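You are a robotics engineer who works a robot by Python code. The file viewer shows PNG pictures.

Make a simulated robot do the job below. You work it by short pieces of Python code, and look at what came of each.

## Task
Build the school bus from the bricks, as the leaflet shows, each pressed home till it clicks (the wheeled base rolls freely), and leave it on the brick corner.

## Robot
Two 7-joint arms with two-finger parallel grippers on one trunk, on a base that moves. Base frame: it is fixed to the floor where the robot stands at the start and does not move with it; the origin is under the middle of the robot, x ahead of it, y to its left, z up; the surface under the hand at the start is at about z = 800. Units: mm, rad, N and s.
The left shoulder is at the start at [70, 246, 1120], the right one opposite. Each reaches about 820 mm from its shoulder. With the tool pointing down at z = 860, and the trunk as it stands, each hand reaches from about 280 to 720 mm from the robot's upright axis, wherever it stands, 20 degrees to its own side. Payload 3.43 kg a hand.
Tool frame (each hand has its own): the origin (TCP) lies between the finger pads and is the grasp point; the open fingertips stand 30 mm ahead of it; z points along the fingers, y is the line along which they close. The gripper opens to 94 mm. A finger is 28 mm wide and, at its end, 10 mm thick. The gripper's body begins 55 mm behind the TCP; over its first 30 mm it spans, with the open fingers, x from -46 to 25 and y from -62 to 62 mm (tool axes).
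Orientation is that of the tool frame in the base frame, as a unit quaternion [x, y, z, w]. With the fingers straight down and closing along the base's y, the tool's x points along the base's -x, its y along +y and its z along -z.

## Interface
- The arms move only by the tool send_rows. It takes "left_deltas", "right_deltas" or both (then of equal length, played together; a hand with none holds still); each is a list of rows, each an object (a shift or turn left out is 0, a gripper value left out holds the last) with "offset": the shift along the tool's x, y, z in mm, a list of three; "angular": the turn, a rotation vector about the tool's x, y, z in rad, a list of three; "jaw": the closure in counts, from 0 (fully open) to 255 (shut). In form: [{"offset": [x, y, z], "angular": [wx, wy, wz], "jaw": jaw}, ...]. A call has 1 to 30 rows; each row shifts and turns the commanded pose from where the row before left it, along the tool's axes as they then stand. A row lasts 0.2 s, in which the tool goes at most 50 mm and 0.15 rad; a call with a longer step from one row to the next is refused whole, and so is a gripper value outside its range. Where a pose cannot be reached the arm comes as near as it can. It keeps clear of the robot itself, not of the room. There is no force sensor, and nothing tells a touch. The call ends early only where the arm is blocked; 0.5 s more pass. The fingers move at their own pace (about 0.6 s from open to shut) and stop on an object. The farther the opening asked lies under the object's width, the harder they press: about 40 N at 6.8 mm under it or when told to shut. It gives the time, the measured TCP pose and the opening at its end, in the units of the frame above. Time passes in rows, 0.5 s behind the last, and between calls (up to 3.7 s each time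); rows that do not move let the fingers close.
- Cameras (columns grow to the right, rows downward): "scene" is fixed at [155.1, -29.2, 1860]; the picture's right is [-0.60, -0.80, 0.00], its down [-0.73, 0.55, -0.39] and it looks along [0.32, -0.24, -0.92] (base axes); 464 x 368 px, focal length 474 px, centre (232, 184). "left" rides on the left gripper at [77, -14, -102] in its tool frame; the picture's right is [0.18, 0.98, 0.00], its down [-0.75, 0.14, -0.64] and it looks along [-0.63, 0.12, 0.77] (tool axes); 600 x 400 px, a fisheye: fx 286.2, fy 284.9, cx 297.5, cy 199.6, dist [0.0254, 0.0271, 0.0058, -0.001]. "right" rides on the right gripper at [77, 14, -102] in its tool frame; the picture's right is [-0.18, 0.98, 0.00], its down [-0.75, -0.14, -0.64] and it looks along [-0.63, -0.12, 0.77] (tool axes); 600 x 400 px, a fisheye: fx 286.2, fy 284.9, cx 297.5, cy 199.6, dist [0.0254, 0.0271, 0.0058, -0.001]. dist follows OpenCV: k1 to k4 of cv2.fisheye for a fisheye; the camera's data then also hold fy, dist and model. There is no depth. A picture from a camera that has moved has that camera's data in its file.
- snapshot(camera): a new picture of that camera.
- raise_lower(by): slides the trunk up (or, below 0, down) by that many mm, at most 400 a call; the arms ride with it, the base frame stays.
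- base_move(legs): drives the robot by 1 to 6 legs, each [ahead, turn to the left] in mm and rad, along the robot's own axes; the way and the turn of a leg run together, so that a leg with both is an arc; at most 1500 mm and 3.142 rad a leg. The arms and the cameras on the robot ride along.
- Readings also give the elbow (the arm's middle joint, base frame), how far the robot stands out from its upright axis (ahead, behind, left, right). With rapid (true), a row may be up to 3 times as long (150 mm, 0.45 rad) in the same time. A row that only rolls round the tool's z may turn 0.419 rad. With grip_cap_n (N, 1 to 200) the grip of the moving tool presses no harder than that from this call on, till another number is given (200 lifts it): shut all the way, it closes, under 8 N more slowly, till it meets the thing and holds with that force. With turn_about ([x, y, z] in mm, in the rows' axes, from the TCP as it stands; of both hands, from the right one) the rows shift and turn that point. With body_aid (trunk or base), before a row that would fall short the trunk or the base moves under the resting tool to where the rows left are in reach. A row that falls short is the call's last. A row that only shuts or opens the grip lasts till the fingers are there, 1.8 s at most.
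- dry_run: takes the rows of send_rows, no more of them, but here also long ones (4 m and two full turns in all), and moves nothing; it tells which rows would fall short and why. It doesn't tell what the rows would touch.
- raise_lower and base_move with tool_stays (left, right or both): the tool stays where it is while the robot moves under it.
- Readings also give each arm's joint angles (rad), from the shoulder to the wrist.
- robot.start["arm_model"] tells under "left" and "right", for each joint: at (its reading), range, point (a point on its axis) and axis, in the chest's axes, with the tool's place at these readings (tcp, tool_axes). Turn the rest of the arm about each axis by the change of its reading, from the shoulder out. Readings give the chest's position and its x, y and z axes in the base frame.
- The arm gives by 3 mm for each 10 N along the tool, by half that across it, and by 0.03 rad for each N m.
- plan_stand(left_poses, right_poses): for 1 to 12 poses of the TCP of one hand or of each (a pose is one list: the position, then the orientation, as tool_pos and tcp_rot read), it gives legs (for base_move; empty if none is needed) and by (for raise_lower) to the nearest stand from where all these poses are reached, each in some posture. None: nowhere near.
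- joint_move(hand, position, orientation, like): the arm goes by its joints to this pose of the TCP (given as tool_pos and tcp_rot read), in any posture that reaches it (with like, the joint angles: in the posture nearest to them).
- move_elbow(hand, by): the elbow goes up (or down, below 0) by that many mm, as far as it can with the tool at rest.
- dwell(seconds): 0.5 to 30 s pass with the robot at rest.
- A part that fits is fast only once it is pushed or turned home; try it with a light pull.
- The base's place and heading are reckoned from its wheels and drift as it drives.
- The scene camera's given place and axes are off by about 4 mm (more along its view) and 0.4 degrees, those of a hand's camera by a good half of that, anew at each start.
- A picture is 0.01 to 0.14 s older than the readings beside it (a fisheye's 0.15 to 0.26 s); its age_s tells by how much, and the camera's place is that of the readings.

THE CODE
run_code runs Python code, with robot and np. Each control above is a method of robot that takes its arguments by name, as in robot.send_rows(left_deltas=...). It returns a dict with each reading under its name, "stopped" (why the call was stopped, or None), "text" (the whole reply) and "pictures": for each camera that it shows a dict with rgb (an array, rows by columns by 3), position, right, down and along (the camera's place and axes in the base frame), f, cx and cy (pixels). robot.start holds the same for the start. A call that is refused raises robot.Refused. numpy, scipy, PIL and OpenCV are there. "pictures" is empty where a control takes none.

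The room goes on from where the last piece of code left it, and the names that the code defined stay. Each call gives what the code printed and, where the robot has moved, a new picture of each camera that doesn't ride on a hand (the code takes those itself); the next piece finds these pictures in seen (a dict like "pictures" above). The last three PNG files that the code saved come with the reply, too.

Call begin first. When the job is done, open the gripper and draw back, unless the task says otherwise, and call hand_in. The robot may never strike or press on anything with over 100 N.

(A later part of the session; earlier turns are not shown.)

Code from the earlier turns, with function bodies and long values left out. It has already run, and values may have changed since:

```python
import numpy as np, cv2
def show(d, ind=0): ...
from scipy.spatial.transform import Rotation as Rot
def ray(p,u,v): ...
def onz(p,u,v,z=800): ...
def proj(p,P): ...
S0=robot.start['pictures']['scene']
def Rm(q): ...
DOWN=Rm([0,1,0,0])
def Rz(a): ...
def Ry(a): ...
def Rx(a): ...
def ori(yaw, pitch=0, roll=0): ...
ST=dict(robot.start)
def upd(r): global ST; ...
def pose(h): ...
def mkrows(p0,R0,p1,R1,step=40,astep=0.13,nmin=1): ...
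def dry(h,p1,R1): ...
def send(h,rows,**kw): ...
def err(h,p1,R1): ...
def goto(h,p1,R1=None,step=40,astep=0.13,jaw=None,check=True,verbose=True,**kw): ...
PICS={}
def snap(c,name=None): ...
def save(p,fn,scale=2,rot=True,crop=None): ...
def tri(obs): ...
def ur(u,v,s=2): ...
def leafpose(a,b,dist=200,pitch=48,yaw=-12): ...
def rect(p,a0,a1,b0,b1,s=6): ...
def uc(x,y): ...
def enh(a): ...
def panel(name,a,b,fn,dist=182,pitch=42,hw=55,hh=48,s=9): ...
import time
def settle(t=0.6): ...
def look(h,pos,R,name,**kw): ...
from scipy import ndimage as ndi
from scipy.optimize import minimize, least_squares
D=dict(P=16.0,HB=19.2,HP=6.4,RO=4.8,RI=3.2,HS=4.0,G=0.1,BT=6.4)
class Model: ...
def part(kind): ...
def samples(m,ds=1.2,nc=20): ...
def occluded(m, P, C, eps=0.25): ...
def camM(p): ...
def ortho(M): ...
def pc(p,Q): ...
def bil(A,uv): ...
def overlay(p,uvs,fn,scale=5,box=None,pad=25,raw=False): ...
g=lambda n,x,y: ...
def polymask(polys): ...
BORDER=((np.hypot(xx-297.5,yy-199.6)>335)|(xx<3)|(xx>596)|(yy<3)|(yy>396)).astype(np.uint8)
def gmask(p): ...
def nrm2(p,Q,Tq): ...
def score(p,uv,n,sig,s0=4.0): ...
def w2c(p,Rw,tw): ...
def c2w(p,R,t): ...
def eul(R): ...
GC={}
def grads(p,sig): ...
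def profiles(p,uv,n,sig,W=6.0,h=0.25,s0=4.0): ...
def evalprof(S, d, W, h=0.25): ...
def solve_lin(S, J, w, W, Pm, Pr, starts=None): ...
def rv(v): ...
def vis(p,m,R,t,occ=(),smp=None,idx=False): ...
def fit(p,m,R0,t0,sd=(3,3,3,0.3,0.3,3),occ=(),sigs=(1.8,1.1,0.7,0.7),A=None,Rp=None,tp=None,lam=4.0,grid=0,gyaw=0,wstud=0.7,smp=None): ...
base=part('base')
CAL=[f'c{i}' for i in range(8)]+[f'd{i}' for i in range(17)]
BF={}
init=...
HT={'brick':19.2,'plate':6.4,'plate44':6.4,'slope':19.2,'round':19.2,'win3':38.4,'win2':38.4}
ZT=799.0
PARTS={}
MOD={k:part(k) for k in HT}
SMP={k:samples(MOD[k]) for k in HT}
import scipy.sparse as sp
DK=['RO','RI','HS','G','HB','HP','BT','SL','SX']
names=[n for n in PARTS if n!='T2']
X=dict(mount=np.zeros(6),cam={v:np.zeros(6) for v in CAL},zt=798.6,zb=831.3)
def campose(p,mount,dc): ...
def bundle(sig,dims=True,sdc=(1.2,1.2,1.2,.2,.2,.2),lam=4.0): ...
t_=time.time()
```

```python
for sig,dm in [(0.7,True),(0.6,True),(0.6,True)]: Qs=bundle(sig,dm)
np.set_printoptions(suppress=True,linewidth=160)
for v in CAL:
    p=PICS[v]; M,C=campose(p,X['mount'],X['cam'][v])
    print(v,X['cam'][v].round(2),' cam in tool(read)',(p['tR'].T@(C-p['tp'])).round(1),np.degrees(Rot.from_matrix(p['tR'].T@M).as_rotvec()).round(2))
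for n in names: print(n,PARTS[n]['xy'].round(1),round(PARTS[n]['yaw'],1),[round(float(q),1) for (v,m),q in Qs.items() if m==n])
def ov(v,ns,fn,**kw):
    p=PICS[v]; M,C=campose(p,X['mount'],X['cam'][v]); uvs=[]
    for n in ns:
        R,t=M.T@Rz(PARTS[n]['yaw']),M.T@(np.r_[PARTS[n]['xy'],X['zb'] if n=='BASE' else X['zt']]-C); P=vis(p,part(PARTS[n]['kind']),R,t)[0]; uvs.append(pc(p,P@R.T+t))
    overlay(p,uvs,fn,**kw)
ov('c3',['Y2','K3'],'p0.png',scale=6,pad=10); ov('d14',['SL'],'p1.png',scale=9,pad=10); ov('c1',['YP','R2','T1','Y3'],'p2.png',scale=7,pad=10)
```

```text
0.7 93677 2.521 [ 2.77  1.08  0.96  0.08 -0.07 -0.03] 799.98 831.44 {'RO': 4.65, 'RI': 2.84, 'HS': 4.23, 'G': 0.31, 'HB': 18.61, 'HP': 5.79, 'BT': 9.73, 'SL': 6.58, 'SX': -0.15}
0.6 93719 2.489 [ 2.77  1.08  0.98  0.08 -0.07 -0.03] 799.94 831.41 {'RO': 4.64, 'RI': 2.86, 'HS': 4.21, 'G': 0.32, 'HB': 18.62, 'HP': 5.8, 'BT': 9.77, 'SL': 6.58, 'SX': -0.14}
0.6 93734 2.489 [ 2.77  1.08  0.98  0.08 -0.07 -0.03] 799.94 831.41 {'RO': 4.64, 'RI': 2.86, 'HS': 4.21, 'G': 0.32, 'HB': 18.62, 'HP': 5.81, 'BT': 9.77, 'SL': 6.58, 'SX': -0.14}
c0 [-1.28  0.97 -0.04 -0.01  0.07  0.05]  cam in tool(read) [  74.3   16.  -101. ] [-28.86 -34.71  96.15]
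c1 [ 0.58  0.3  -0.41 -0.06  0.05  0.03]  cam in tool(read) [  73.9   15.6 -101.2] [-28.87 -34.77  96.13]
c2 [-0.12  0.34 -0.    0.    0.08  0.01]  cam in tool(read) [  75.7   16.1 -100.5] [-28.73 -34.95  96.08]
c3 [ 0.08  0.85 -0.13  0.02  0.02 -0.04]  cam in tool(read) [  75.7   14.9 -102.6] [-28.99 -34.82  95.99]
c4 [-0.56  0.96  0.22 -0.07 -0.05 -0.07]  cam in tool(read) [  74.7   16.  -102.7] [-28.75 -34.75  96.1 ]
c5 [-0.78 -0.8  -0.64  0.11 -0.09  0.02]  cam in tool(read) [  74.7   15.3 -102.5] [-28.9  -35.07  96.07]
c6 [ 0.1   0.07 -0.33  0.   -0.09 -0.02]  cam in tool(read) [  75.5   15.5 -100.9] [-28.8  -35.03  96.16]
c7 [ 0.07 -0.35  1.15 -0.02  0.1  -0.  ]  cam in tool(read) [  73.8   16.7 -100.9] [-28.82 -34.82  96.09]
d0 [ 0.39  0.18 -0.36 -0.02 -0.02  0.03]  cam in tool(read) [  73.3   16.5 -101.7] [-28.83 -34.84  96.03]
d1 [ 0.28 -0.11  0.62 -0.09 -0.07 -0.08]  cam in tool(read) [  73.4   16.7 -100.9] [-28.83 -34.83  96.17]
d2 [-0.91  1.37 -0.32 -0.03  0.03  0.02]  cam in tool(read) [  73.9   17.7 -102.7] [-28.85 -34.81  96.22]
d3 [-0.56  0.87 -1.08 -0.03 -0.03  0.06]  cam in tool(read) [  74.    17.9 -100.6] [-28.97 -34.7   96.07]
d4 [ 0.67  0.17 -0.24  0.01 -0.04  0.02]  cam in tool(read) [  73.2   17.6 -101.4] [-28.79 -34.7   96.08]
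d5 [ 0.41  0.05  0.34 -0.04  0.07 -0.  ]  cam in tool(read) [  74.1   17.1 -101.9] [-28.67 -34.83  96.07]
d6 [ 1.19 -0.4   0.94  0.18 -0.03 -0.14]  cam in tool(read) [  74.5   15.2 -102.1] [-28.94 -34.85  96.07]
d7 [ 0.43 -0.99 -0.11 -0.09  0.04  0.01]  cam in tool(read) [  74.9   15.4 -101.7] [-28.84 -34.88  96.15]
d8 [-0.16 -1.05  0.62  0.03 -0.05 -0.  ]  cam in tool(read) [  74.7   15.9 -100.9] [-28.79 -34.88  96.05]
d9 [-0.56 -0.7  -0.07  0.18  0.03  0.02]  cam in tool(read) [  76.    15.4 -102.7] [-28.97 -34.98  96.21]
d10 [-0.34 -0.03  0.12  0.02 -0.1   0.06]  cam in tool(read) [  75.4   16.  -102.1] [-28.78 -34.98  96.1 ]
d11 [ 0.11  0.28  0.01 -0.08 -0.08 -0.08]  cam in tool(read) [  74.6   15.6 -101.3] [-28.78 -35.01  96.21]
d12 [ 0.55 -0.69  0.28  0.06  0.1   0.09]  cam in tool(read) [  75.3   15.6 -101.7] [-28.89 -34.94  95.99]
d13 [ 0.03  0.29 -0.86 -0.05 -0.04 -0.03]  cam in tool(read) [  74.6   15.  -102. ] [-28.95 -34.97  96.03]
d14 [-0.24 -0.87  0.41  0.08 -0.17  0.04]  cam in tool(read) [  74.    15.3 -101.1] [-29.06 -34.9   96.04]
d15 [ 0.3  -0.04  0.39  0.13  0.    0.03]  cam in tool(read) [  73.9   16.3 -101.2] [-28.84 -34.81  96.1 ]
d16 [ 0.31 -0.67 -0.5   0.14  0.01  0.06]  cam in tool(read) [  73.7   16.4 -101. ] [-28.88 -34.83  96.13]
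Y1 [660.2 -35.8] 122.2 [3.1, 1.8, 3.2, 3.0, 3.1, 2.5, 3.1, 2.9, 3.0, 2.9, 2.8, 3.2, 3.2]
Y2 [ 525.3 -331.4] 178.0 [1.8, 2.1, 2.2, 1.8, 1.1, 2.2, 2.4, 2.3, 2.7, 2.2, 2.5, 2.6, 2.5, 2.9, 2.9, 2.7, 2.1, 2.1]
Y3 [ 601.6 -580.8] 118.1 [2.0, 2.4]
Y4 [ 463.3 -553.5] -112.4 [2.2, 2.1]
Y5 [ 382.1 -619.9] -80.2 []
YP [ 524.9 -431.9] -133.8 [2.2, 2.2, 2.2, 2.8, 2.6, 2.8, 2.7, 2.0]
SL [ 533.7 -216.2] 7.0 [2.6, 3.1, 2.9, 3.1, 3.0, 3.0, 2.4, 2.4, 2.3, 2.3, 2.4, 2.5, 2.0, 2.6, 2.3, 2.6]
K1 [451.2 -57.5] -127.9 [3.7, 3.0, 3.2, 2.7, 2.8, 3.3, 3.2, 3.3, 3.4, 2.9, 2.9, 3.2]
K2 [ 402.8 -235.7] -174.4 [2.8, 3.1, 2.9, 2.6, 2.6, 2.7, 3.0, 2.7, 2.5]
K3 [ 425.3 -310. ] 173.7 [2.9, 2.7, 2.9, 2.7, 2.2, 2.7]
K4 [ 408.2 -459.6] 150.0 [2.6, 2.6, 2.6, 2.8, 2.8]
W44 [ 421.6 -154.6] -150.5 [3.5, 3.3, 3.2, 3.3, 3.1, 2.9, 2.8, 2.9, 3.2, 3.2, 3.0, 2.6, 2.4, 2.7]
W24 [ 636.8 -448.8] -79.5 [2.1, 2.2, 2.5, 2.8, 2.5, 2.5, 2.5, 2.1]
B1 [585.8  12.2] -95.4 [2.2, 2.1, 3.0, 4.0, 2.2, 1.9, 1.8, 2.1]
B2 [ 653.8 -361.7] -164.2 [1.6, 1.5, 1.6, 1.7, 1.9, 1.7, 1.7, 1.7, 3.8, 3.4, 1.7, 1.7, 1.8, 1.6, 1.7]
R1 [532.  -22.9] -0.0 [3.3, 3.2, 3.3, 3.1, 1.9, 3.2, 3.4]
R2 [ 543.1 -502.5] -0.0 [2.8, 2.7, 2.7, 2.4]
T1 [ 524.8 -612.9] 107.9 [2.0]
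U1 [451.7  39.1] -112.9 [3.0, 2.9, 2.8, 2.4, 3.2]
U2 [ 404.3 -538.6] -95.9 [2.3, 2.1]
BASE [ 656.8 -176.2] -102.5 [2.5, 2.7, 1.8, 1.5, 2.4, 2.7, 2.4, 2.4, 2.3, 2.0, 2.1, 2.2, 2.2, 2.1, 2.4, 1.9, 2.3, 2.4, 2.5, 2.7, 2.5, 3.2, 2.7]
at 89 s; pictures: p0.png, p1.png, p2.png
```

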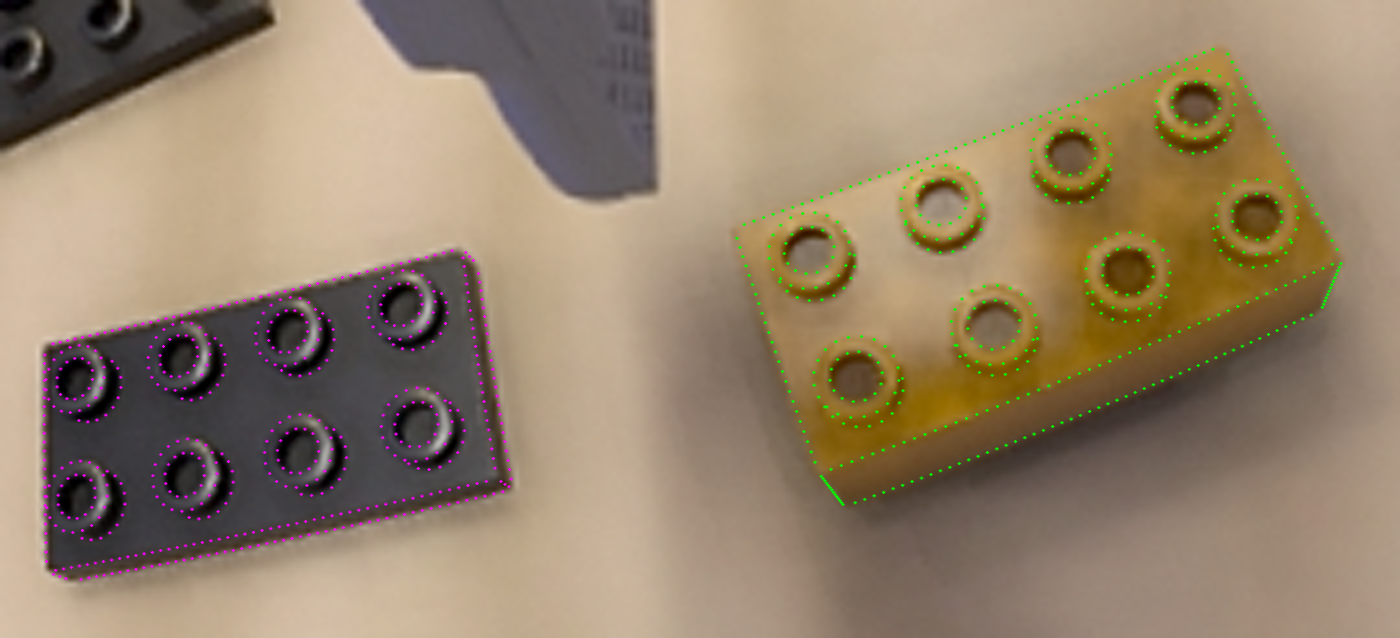

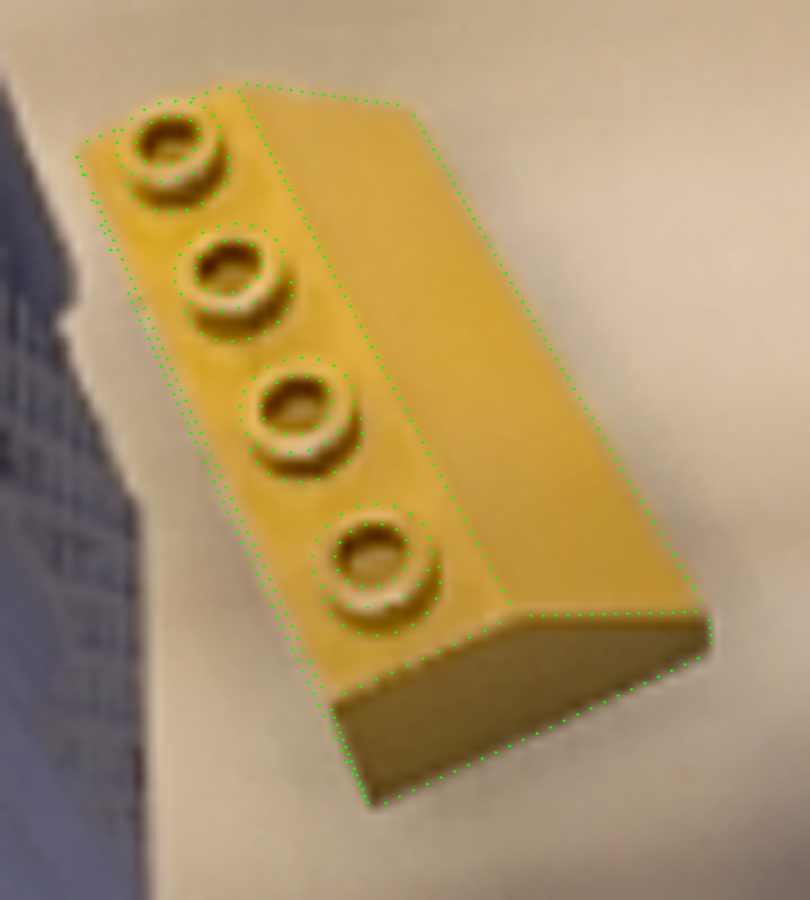

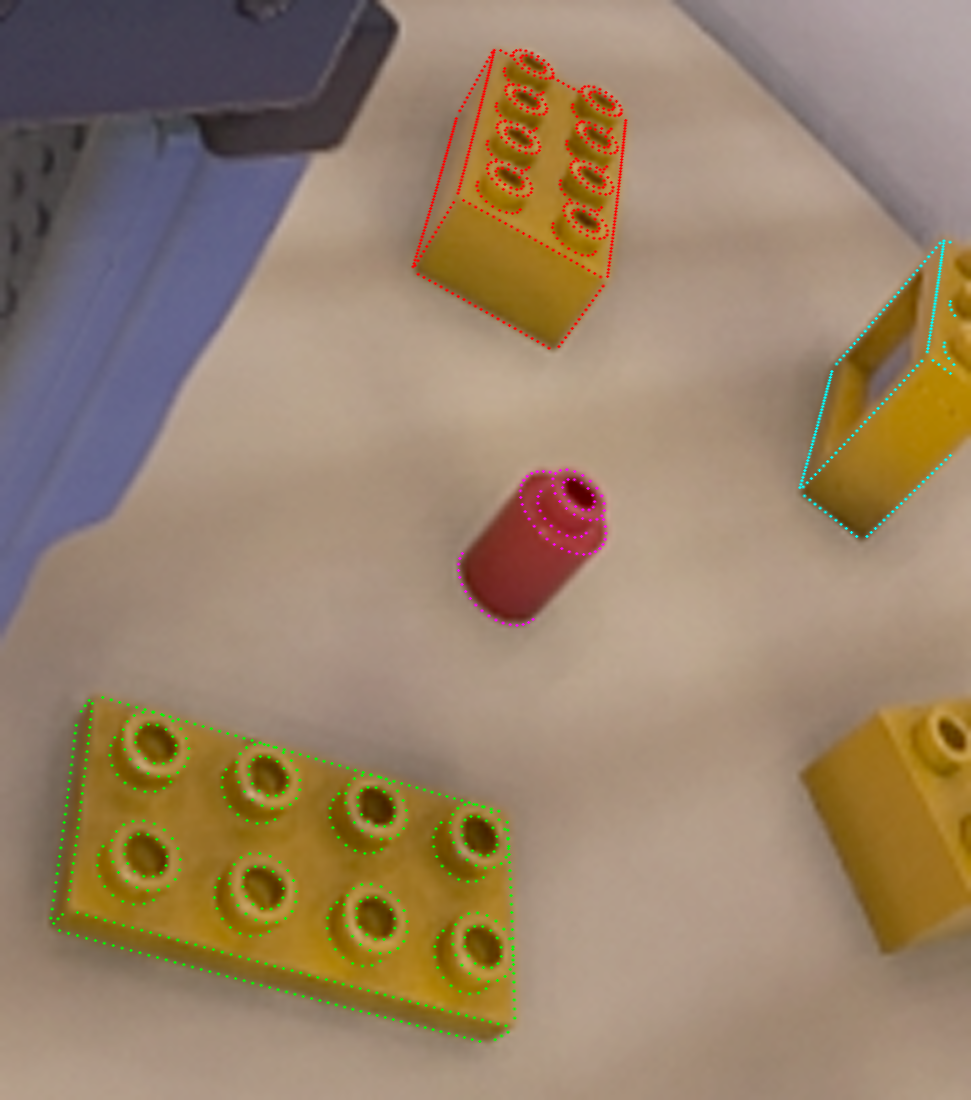

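```python
MOUNT={'right':X['mount'].copy(),'left':np.zeros(6)}
ts=[];Rs=[]
for v in CAL:
    p=PICS[v]; M,C=campose(p,X['mount'],X['cam'][v]); ts.append(p['tR'].T@(C-p['tp'])); Rs.append(p['tR'].T@M)
TC={'right':(ortho(np.mean(Rs,0)),np.mean(ts,0))}; print(TC)
D.update(HB=19.2,HP=6.4,BT=10.0,SL=6.9,SX=-0.15,G=0.3,E=0.3,HS=4.2,RO=4.65,RI=2.85); ZT=799.6; ZB=831.7
def part(kind):
    m=Model(); P=D['P']; g=D['G']; E=D['E']
    if kind=='round':
        r=P/2-g; h=D['HB']-E; m.cyls.append((np.array([0,0,E]),r,h-E)); m.circ+= [(np.array([0,0,h]),r),(np.array([0,0,E]),r)]; m.studs.append(np.array([0,0,h])); return m
    nx,ny,h={'brick':(4,2,D['HB']),'plate':(4,2,D['HP']),'plate44':(4,4,D['HP']),'win3':(3,1,2*D['HB']),'win2':(2,1,2*D['HB']),'slope':(4,2,D['HB']),'base':(10,4,0)}[kind]
    X_=nx*P/2-g; Y=ny*P/2-g; h-=E
    if kind=='slope':
        q=Model(); q.prism([(-Y,E),(Y,E),(Y,h),(D['SX'],h),(-Y,D['SL'])],-X_,X_); m.add(q,Rz(90))
    elif kind=='base': m.box(-X_,X_,-Y,Y,-D['BT'],h)
    else: m.box(-X_,X_,-Y,Y,E,h)
    for i in range(nx):
        for j in range(ny):
            if kind=='slope' and j==0: continue
            m.studs.append(np.array([(i-(nx-1)/2)*P,(j-(ny-1)/2)*P,h]))
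    return m
MOD={k:part(k) for k in list(HT)+['base']}; SMP={k:samples(MOD[k]) for k in MOD}
def snap(c,name=None):
    p=robot.snapshot(camera=c)['pictures'][c]; p['cam']=c
    if c!='scene':
        p['tp'],p['tR']=pose(c); p['gap']=ST[c+'_finger_gap']; p['raw']=(p['position'].copy(),camM(p))
        M,C=campose(p,MOUNT[c],np.zeros(6))
        if c in TC: C=0.6*C+0.4*(p['tp']+M@TC[c][0].T@TC[c][1])
        p['position']=C; p['right'],p['down'],p['along']=M.T
        if c in CMD: p['cmd']=(CMD[c][0].copy(),CMD[c][1].copy())
    if name: PICS[name]=p
    return p
CMD={h:pose(h) for h in ('left','right')}
def send(h,rows,**kw):
    r=None
    for i in range(0,len(rows),30):
        r=upd(robot.send_rows(**{h+'_deltas':rows[i:i+30]},**kw)); p,R=CMD[h]
        for w in rows[i:i+30]:
            p=p+R@np.array(w.get('offset',[0,0,0]),float); R=R@Rot.from_rotvec(w.get('angular',[0,0,0])).as_matrix()
        CMD[h]=(p,R)
        if r.get('stopped'): print(r['text']); break
    return r
def goto(h,p1,R1=None,step=40,astep=0.13,jaw=None,check=True,verbose=True,nmin=1,tail=0,**kw):
    p0,R0=CMD[h]
    if R1 is None: R1=R0
    rows=mkrows(p0,R0,p1,R1,step,astep,nmin)+[{'offset':[0,0,0]} for i in range(tail)]
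    if jaw is not None: rows[0]['jaw']=int(jaw)
    if check and (np.linalg.norm(np.array(p1)-p0)>25 or len(rows)>3):
        t=robot.dry_run(**{h+'_deltas':rows[:30]})['text']
        if 'every row is in reach' not in t:
            print('DRY:',t); raise RuntimeError('not in reach')
    r=send(h,rows,**kw)
    if verbose: print(h,'at',ST[h+'_tool_pos'],'err',*err(h,p1,R1),'gap',ST[h+'_finger_gap'],'t',ST['time_s'])
    if r.get('stopped'): raise RuntimeError('stopped')
    return r
def rel(h,d,**kw): return goto(h,CMD[h][0]+np.array(d,float),**kw)
def toolfrom(p,F,Rw,tw):
    # tool pose in the world, from an object of known world pose
    Mc=Rw@F['R'].T; C=np.asarray(tw)-Mc@F['t']; Rt=Mc@TC[p['cam']][0].T
    return C-Rt@TC[p['cam']][1],Rt
BR_,Bt=Rz(PARTS['BASE']['yaw']),np.r_[PARTS['BASE']['xy'],ZB]
goto('right',[600,-300,930],ori(-12)); goto('right',[675,-180,900],ori(-12.5))
for d in [(0,0,0),(0,0,0),(0.5,0,0),(0.5,0,0),(-0.5,0,0),(0,0.5,0),(0,0.5,0),(0,-0.5,0),(0,0,-1),(0,0,-10),(0,0,-5),(0,0,5)]:
    rel('right',d,verbose=False); settle(); p=snap('right')
    F=fit(p,MOD['base'],*w2c(p,BR_,Bt),sd=(2,2,2,.1,.1,.3),smp=SMP['base']); tp,Rt=toolfrom(p,F,BR_,Bt)
    print(d,'vis-cmd',(tp-CMD['right'][0]).round(2),np.degrees(Rot.from_matrix(Rt@CMD['right'][1].T).as_rotvec()).round(2),'read-cmd',*err('right',*CMD['right']),round(F['q'],2))
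```

```text
{'right': (array([[-0.18495979, -0.75458542, -0.62959568],
       [ 0.98274581, -0.14153424, -0.11907449],
       [ 0.00074253, -0.64075651,  0.7677438 ]]), array([  74.4743836 ,   16.06401668, -101.57710042]))}
right at [599.7, -301.8, 927.9] err [-0.3 -1.8 -2.1] [-0.34  0.04 -0.17] gap 94.0 t 90.8
right at [674.1, -180.7, 898.6] err [-0.9 -0.7 -1.4] [-0.11  0.01 -0.13] gap 94.0 t 92.2
(0, 0, 0) vis-cmd [-0.21 -0.34 -1.  ] [-0.02 -0.13 -0.17] read-cmd [-0.6 -0.8 -1.4] [-0.01 -0.11 -0.13] 2.11
(0, 0, 0) vis-cmd [-0.27 -0.46 -1.03] [-0.01 -0.12 -0.17] read-cmd [-0.6 -0.7 -1.5] [-0.01 -0.11 -0.13] 2.09
(0.5, 0, 0) vis-cmd [-0.01 -0.98 -0.54] [-0.   -0.19 -0.15] read-cmd [-0.5 -1.9 -0.8] [-0.01 -0.11 -0.13] 2.15
(0.5, 0, 0) vis-cmd [-0.49 -1.01 -0.51] [ 0.   -0.19 -0.16] read-cmd [-1.  -1.9 -0.8] [-0.01 -0.11 -0.13] 2.11
(-0.5, 0, 0) vis-cmd [-0.   -1.01 -0.51] [ 0.   -0.19 -0.16] read-cmd [-0.5 -1.9 -0.8] [-0.01 -0.11 -0.13] 2.16
(0, 0.5, 0) vis-cmd [ 0.03 -0.35 -0.7 ] [ 0.   -0.21 -0.16] read-cmd [ 0.4 -1.2 -0.5] [-0.01 -0.11 -0.13] 2.13
(0, 0.5, 0) vis-cmd [ 0.04 -0.88 -0.66] [ 0.01 -0.21 -0.16] read-cmd [ 0.4 -1.7 -0.4] [-0.01 -0.11 -0.13] 2.1
(0, -0.5, 0) vis-cmd [ 0.04 -0.37 -0.67] [ 0.01 -0.22 -0.16] read-cmd [ 0.4 -1.2 -0.4] [-0.01 -0.11 -0.13] 2.12
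(0, 0, -1) vis-cmd [ 1.01 -0.81 -0.89] [-0.07 -0.14 -0.18] read-cmd [ 1.9 -0.9 -0.3] [-0.01 -0.11 -0.13] 2.18
(0, 0, -10) vis-cmd [ 1.07 -0.6  -1.28] [-0.01 -0.22 -0.17] read-cmd [ 1.  -0.6 -1.1] [-0.01 -0.11 -0.13] 2.23
(0, 0, -5) vis-cmd [ 0.68 -0.93 -1.13] [-0.04 -0.23 -0.18] read-cmd [ 0.7 -1.5 -1.2] [-0.01 -0.11 -0.13] 2.22
(0, 0, 5) vis-cmd [ 0.15 -0.28 -1.71] [ 0.03 -0.17 -0.17] read-cmd [ 1.   0.2 -1.6] [-0.01 -0.11 -0.13] 2.25
at 106 s; pictures: scene
```

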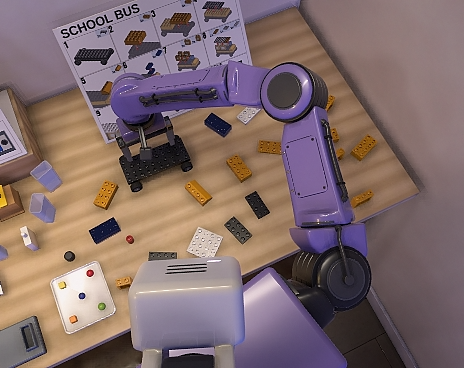

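```python
p=PICS['c3']; Rtc,ttc=TC['right']
pt=dict(p); pt['position']=ttc; pt['right'],pt['down'],pt['along']=Rtc.T
def ony(x,y,yy_):
    d=ray(pt,*ur(x,y)); return (ttc+d*(yy_-ttc[1])/d[1]).round(1)
for q in [(797,503),(765,428),(772,402),(778,378),(800,295),(820,440),(850,350),(872,290)]: print(q,ony(*q,-47))
for q in [(436,567),(433,478),(425,455),(418,428),(388,348),(400,470),(345,352)]: print(q,ony(*q,47))
def jaw(h,c,**kw):
    r=send(h,[{'jaw':int(c)}],**kw); return ST[h+'_finger_gap']
rel('right',[0,0,45]); 
for c in (80,170,255):
    print(c,jaw('right',c),ST['time_s']); settle(); print(ST['right_finger_gap']); p=snap('right',f'j{c}')
save(PICS['j80'],'p0.png',4,crop=(150,60,450,270));save(PICS['j170'],'p1.png',4,crop=(150,60,450,270));save(PICS['j255'],'p2.png',4,crop=(150,60,450,270))
print(jaw('right',0))
```

```text
(797, 503) [ 14.2 -47.   25.9]
(765, 428) [-11.  -47.   25.9]
(772, 402) [-12.  -47.   15.4]
(778, 378) [-13.  -47.    6.6]
(800, 295) [-14.8 -47.  -20.3]
(820, 440) [ 11.2 -47.    1.7]
(850, 350) [  7.9 -47.  -24.8]
(872, 290) [  7.1 -47.  -39.9]
(436, 567) [13.2 47.  29.4]
(433, 478) [-13.4  47.   28.8]
(425, 455) [-14.9  47.   19.9]
(418, 428) [-18.2  47.   12.3]
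(388, 348) [-19.3  47.  -15.8]
(400, 470) [ 4.2 47.  -2. ]
(345, 352) [  3.5  47.  -37.4]
right at [674.5, -181.1, 932.9] err [-1.  -1.6 -1.1] [-0.01 -0.11 -0.24] gap 94.0 t 106.5
80 63.9 107.0
63.9
170 30.9 108.2
30.9
255 0.0 109.4
0.0
93.7
at 111 s; pictures: scene, p0.png, p1.png, p2.png
```

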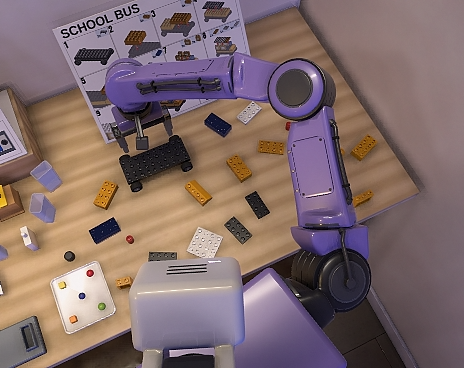

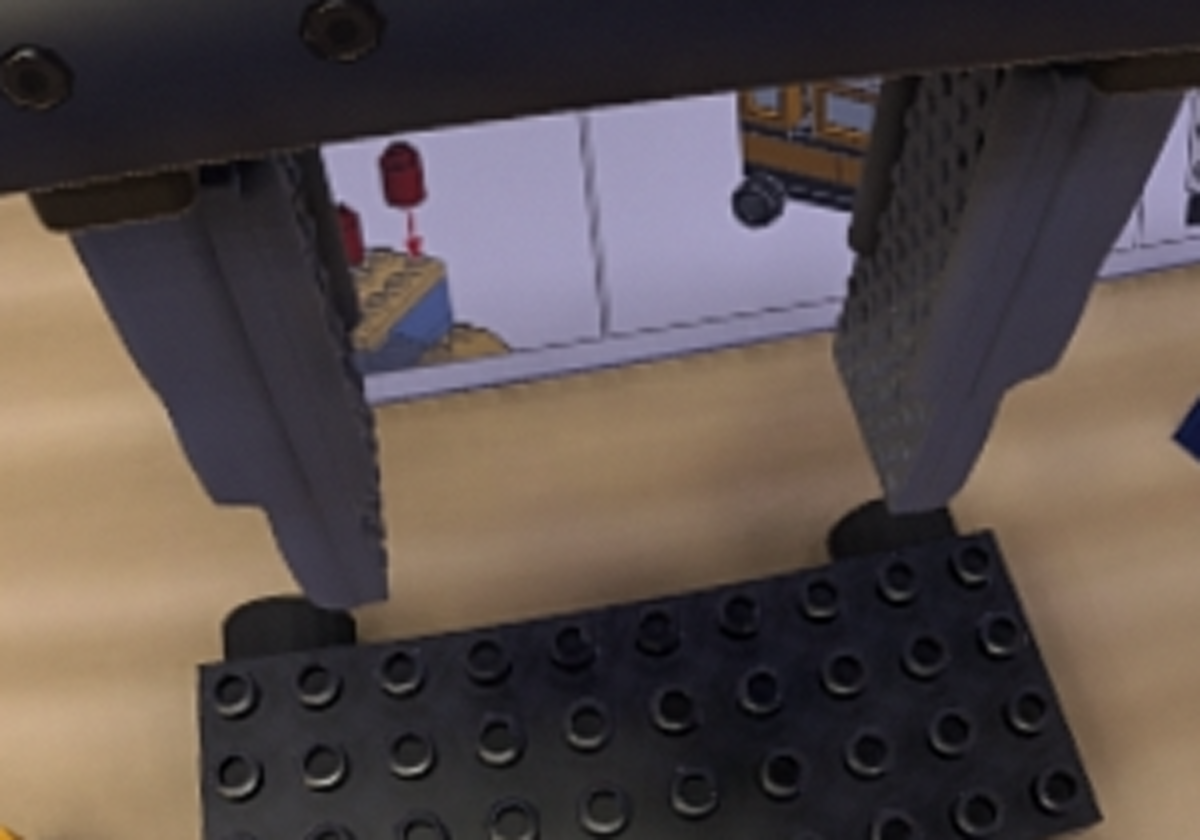

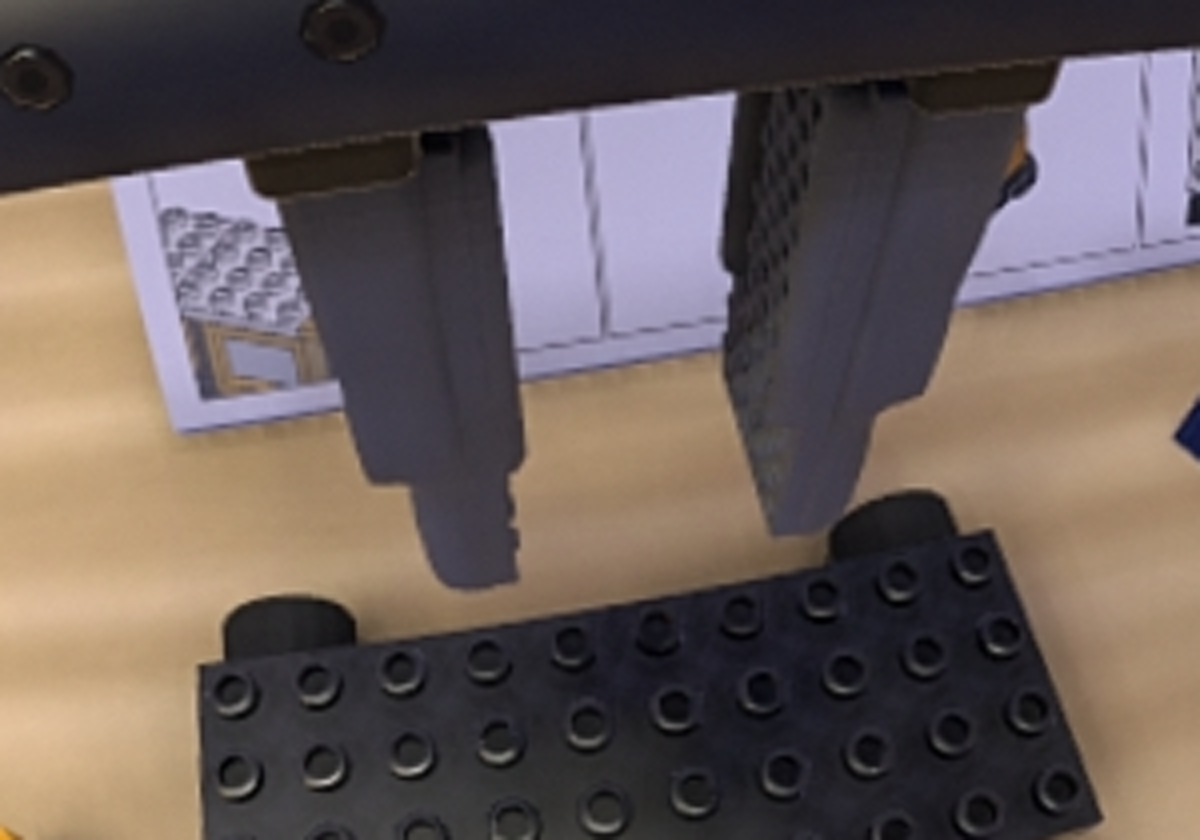

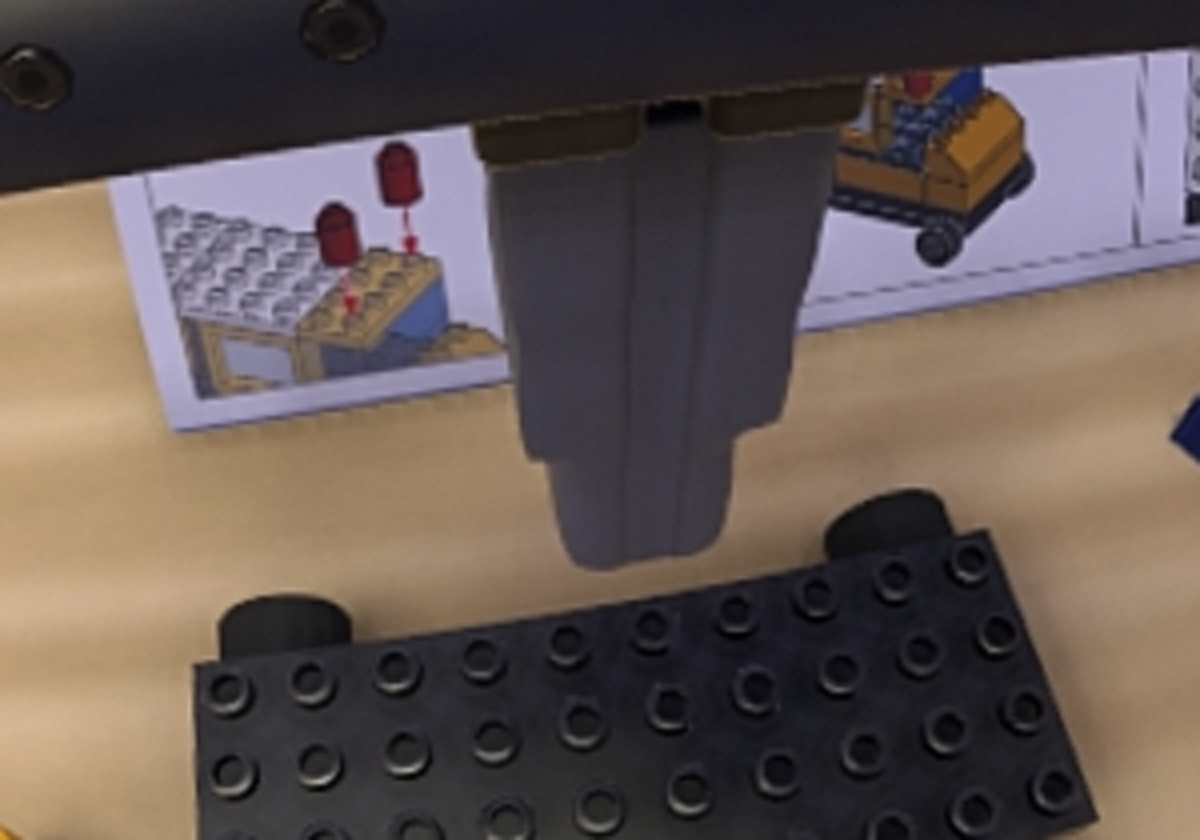

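```python
def onx(x,y,xx_):
    d=ray(pt,449.5-(x+.5)/4,269.5-(y+.5)/4); return (ttc+d*(xx_-ttc[0])/d[0]).round(1)
for q in [(575,565),(715,548),(650,560),(548,462),(735,438),(527,458),(780,425),(505,360),(800,320),(488,175),(835,135)]: print(q,onx(*q,13.5))
def cgap(g_): return int(np.clip(round((93.2-g_)/0.3667),0,255))
BODYR=polymask([[(135,-5),(1065,-5),(1005,170),(985,260),(965,282),(283,360),(228,250),(215,215)]])
FB=[(-14,14.5,0,10.5,12,30.3),(-15.5,14.5,-0.5,11.5,8,22),(-18.5,14.5,-0.5,17,-10,13),(-20,14.5,-0.5,19.5,-60,-10),(-20,20,5,22.5,-60,-28)]
def gmask(p):
    if 'mask' not in p:
        Rtc,ttc=TC[p['cam']]; m=(BODYR if p['cam']=='right' else BODYL).copy(); h=p['gap']/2
        for s in (1,-1):
            for x0,x1,y0,y1,z0,z1 in FB:
                Q=np.array([[x,s*(h+y),z] for x in np.linspace(x0,x1,3) for y in (y0,y1) for z in np.linspace(z0,z1,3)])
                uv=pc(p,(Q-ttc)@Rtc); cv2.fillConvexPoly(m,cv2.convexHull((uv*16).round().astype(np.int32)),1,cv2.LINE_8,4)
        p['mask']=cv2.dilate(m,np.ones((5,5),np.uint8))|BORDER
    return p['mask']
ims=[]
for n in ['j80','j170','j255','c3']:
    p=PICS[n]; p.pop('mask',None); m=gmask(p); a=(255*(p['rgb']/255.)**0.7).astype(np.uint8); a[(m-cv2.erode(m,np.ones((3,3),np.uint8)))>0]=(0,255,0); ims.append(a[90:280,90:510][::-1,::-1])
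save(np.concatenate([np.concatenate(ims[:2],1),np.concatenate(ims[2:],1)],0),'p0.png',2,False)
```

```text
(575, 565) [13.5  8.6 27. ]
(715, 548) [13.5 -9.3 29.1]
(650, 560) [13.5 -0.9 29.2]
(548, 462) [13.5 10.8  1.2]
(735, 438) [13.5 -9.4  2.5]
(527, 458) [13.5 12.9 -0.3]
(780, 425) [ 13.5 -14.3   1.4]
(505, 360) [ 13.5  13.9 -17.9]
(800, 320) [ 13.5 -13.9 -17.1]
(488, 175) [ 13.5  13.6 -41.4]
(835, 135) [ 13.5 -13.7 -41. ]
at 111 s; pictures: p0.png
```

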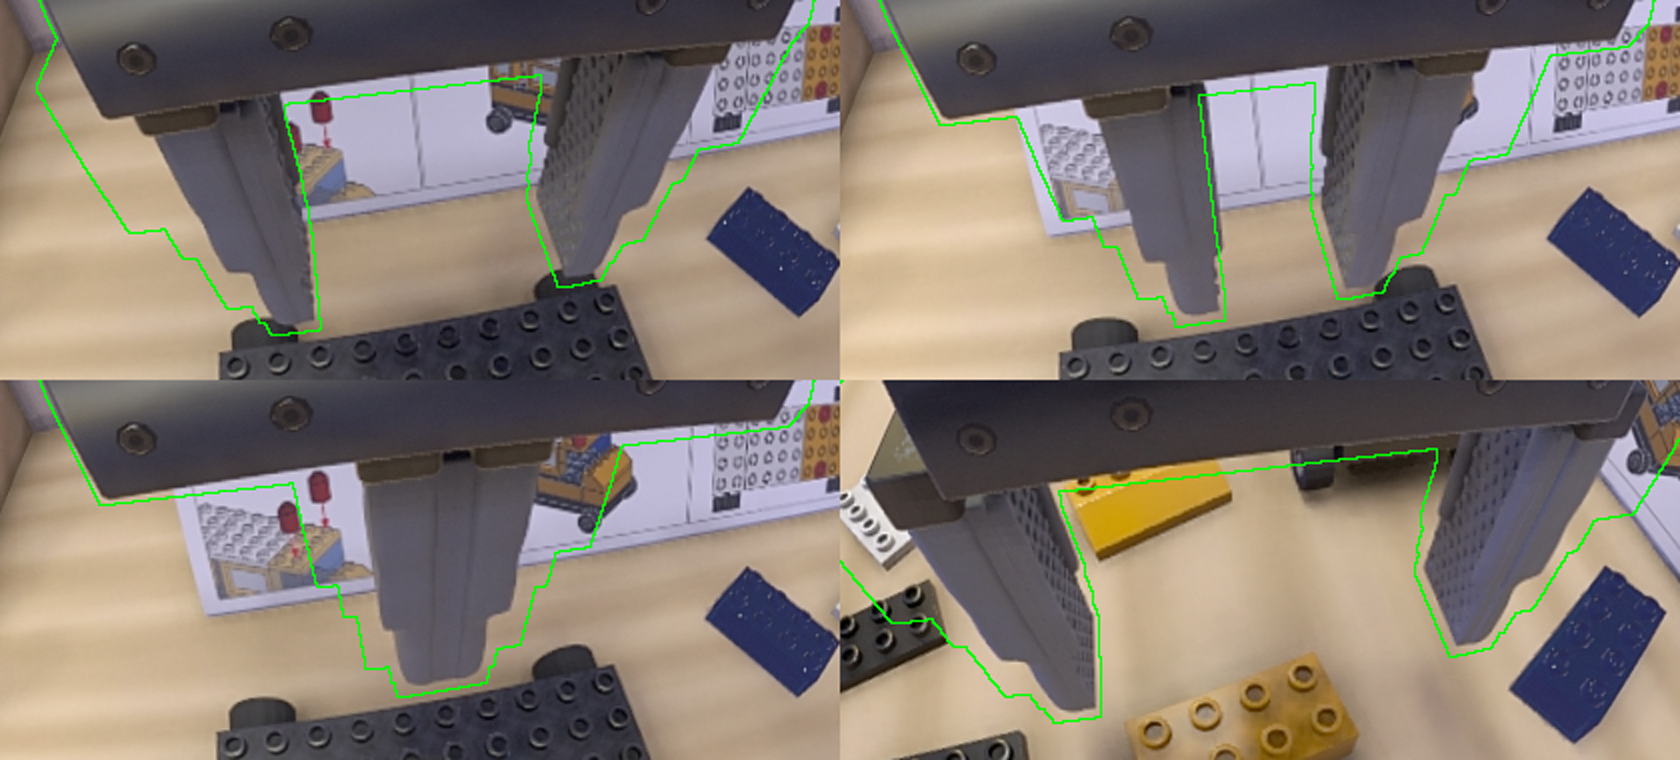

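```python
FB=[(-14,14,0,10.3,0,30),(-15,14,-0.3,14.3,-45,2),(-18,14,-0.5,8,-45,13),(-20,17,2,16.5,-60,-43)]
CMD['right']=(CMD['right'][0]+[0.3,-0.7,-1.0],rv([0,-0.15,-0.17])@CMD['right'][1])
def wrap(a,m=360): return (a+m/2)%m-m/2
def yawof(R): return np.degrees(np.arctan2(R[1,0],R[0,0]))
def toolyaw(h): return yawof(CMD[h][1]@DOWN.T)
def track(h,k=0.15):
    p,R=pose(h); c,Rc=CMD[h]; d=p-c
    if np.linalg.norm(d)>4: print('!! reading off the command by',d.round(1)); return
    CMD[h]=(c+k*d,Rot.from_rotvec(k*Rot.from_matrix(R@Rc.T).as_rotvec()).as_matrix()@Rc)
def obs(h='right',name=None,t=0.5): settle(t); return snap(h,name)
def intool(p,F):
    Rtc,ttc=TC[p['cam']]; return Rtc@F['R'],Rtc@F['t']+ttc
def fromtool(p,R,t):
    Rtc,ttc=TC[p['cam']]; return Rtc.T@R,Rtc.T@(t-ttc)
def fit_table(p,n,grid=0,gyaw=0,sdxy=2.0,sdyaw=2.0):
    P_=PARTS[n]; k=P_['kind']; best=None
    for g_ in ([0] if not grid else [0,grid]):
        F=fit(p,MOD[k],*w2c(p,Rz(P_['yaw']),np.r_[P_['xy'],ZT]),sd=(sdxy,sdxy,0.5,.1,.1,.01 if k=='round' else sdyaw),grid=g_,gyaw=gyaw if g_ else 0,smp=SMP[k])
        if F and (best is None or F['q']>best['q']): best=F
    F=best; Rw,tw=c2w(p,F['R'],F['t']); F['Rw'],F['tw']=Rw,tw
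    return F
def travel(h,xy,yaw,z,zsafe=930,jaw=None):
    p0=CMD[h][0]; zs=max(zsafe,z)
    if np.linalg.norm(p0[:2]-np.array(xy))>3 or abs(wrap(toolyaw(h)-yaw))>3:
        if p0[2]<zs-2: goto(h,[p0[0],p0[1],zs],verbose=False,step=30)
        y0=toolyaw(h); y0=y0+360 if y0<-130 else y0
        n=int(np.ceil(abs(yaw-y0)/100+1e-6)); p0=CMD[h][0].copy()
        for i in range(1,n+1):
            goto(h,p0+(np.r_[xy,zs]-p0)*i/n,ori(y0+(yaw-y0)*i/n),jaw=jaw,verbose=False,astep=0.145); 
        track(h)
    goto(h,np.r_[xy,z],ori(yaw),step=25,jaw=jaw,verbose=False); track(h)
    print('travel: at',ST[h+'_tool_pos'],'yaw',round(toolyaw(h),1),'elbow',ST[h+'_elbow'],'q',ST[h+'_joint angles'])
GR={}
def aim(n,yaw,tip,width,h='right',hover=32,xoff=0,extra=18,zsafe=930):
    # tip: height of the fingertips above the table at the grasp; xoff: where along tool x the part's centre shall lie
    P_=PARTS[n]; GR.update(n=n,tip=tip,width=width,xoff=xoff,h=h,rel=0 if P_['kind']=='round' else round(wrap(P_['yaw']-yaw)/90)*90)
    if P_['kind']!='round': yaw=yaw+wrap(P_['yaw']-GR['rel']-yaw)
    xy=P_['xy']-ori(yaw)[:2,0]*xoff
    travel(h,xy,yaw,ZT+tip+30+hover,zsafe,jaw=cgap(min(93,width+extra)))
    return gcheck(grid=3)
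def gcheck(grid=0,fn='p0.png',**kw):
    n,h=GR['n'],GR['h']; p=obs(h); F=fit_table(p,n,grid,**kw); R,t=intool(p,F); k=PARTS[n]['kind']
    Rt=camM(p)@TC[h][0].T; ty=yawof(Rt@DOWN.T)
    GR['d']=Rt@(t-np.array([GR['xoff'],0,30+GR['tip']])); GR['dyaw']=0 if k=='round' else wrap(yawof(F['Rw'])-GR['rel']-ty); GR['pre']=(R,t); GR['p']=p
    print(n,'world',F['tw'].round(1),round(yawof(F['Rw']),1),'q',round(F['q'],2),'n',F['n'],'| in tool',t.round(2),'to go',GR['d'].round(2),'dyaw',round(GR['dyaw'],2))
    PARTS[n]['xy']=F['tw'][:2]; PARTS[n]['yaw']=0 if k=='round' else yawof(F['Rw'])
    if fn: overlay(p,[F['uv']],fn,scale=4,pad=45)
    return F
def gmove(above=0.0):
    h=GR['h']; d=GR['d']+[0,0,above]
    goto(h,CMD[h][0]+d,Rz(GR['dyaw'])@CMD[h][1],step=12,verbose=False)
F=aim('Y2',88,8,64)
```

```text
travel: at [525.1, -331.9, 870.1] yaw 88.0 elbow [263.9, -524.2, 1145.9] q [2.061, 1.358, 0.859, 2.11, -1.134, -1.58, -0.342]
Y2 world [ 524.7 -331.   799.8] 178.0 q 1.89 n 584 | in tool [-1.67 -0.09 69.8 ] to go [  0.11   1.62 -31.81] dyaw 0.21
at 117 s; pictures: scene, p0.png
```

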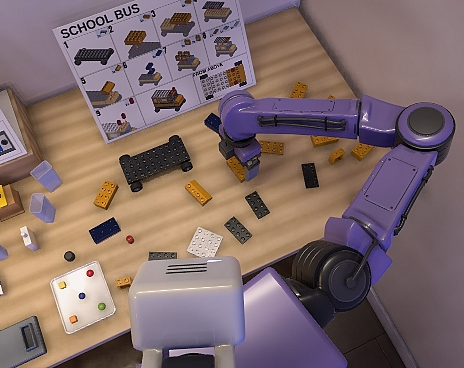

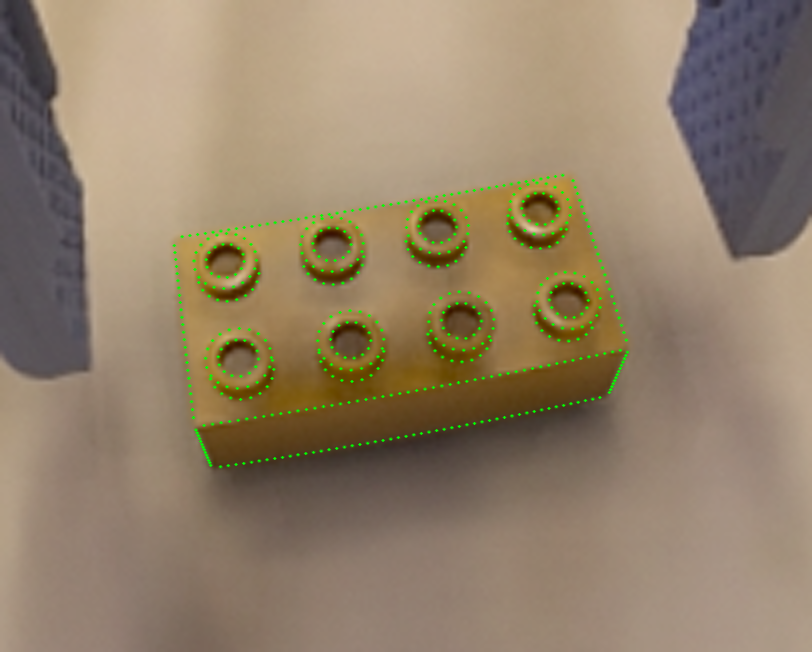

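```python
HELD={}
def fit_held(p,sd=(0.7,0.3,0.7,0.4,0.7,0.4),occ=(),grid=0):
    k=HELD['kind']; R,t=fromtool(p,HELD['R'],HELD['t']); sd=list(sd)
    if k=='round': sd[5]=0.01
    return fit(p,MOD[k],R,t,sd=sd,A=TC[p['cam']][0].T,occ=occ,smp=SMP[k],grid=grid,sigs=(1.3,0.9,0.7,0.7))
def held_str(R,t): return f"t {t.round(2)} rot {np.degrees(Rot.from_matrix(R@HELD['R0'].T).as_rotvec()).round(2)}"
def grip(cap=40,lift=25,fn='p1.png'):
    n,h=GR['n'],GR['h']; R,t=GR['pre']
    gap=jaw(h,255,grip_cap_n=cap); settle(); print('gap',gap,ST[h+'_finger_gap'])
    R0=DOWN.T@Rz(GR['rel']); HELD.clear(); HELD.update(n=n,kind=PARTS[n]['kind'],R0=R0,R=R0,t=np.array([t[0],0,t[2]]),rel=GR['rel'])
    rel(h,[0,0,lift],step=10,verbose=False); p=obs(h); F=fit_held(p,sd=(1,1,1,1,1.5,1)); R,t=intool(p,F); HELD.update(R=R,t=t)
    print('held',held_str(R,t),'q',round(F['q'],2),'n',F['n'],'gap',ST[h+'_finger_gap']); overlay(p,[F['uv']],fn,scale=6,pad=30); return F
gmove(); gcheck(); 
if np.abs(GR['d']).max()>0.9: gmove(); gcheck()
F=grip()
```

```text
Y2 world [ 524.8 -330.9  799.7] 178.1 q 1.86 n 584 | in tool [ 1.25 -0.67 37.8 ] to go [ 0.62 -1.28  0.2 ] dyaw 0.22
Y2 world [ 524.6 -331.3  799.8] 178.2 q 1.91 n 581 | in tool [-0.5  -0.2  38.38] to go [ 0.21  0.49 -0.38] dyaw -0.3
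gap 62.2 62.2
held t [-0.61 -0.57 38.01] rot [-0.09  0.25 -0.22] q 2.08 n 469 gap 62.2
at 123 s; pictures: scene, p0.png, p1.png
```

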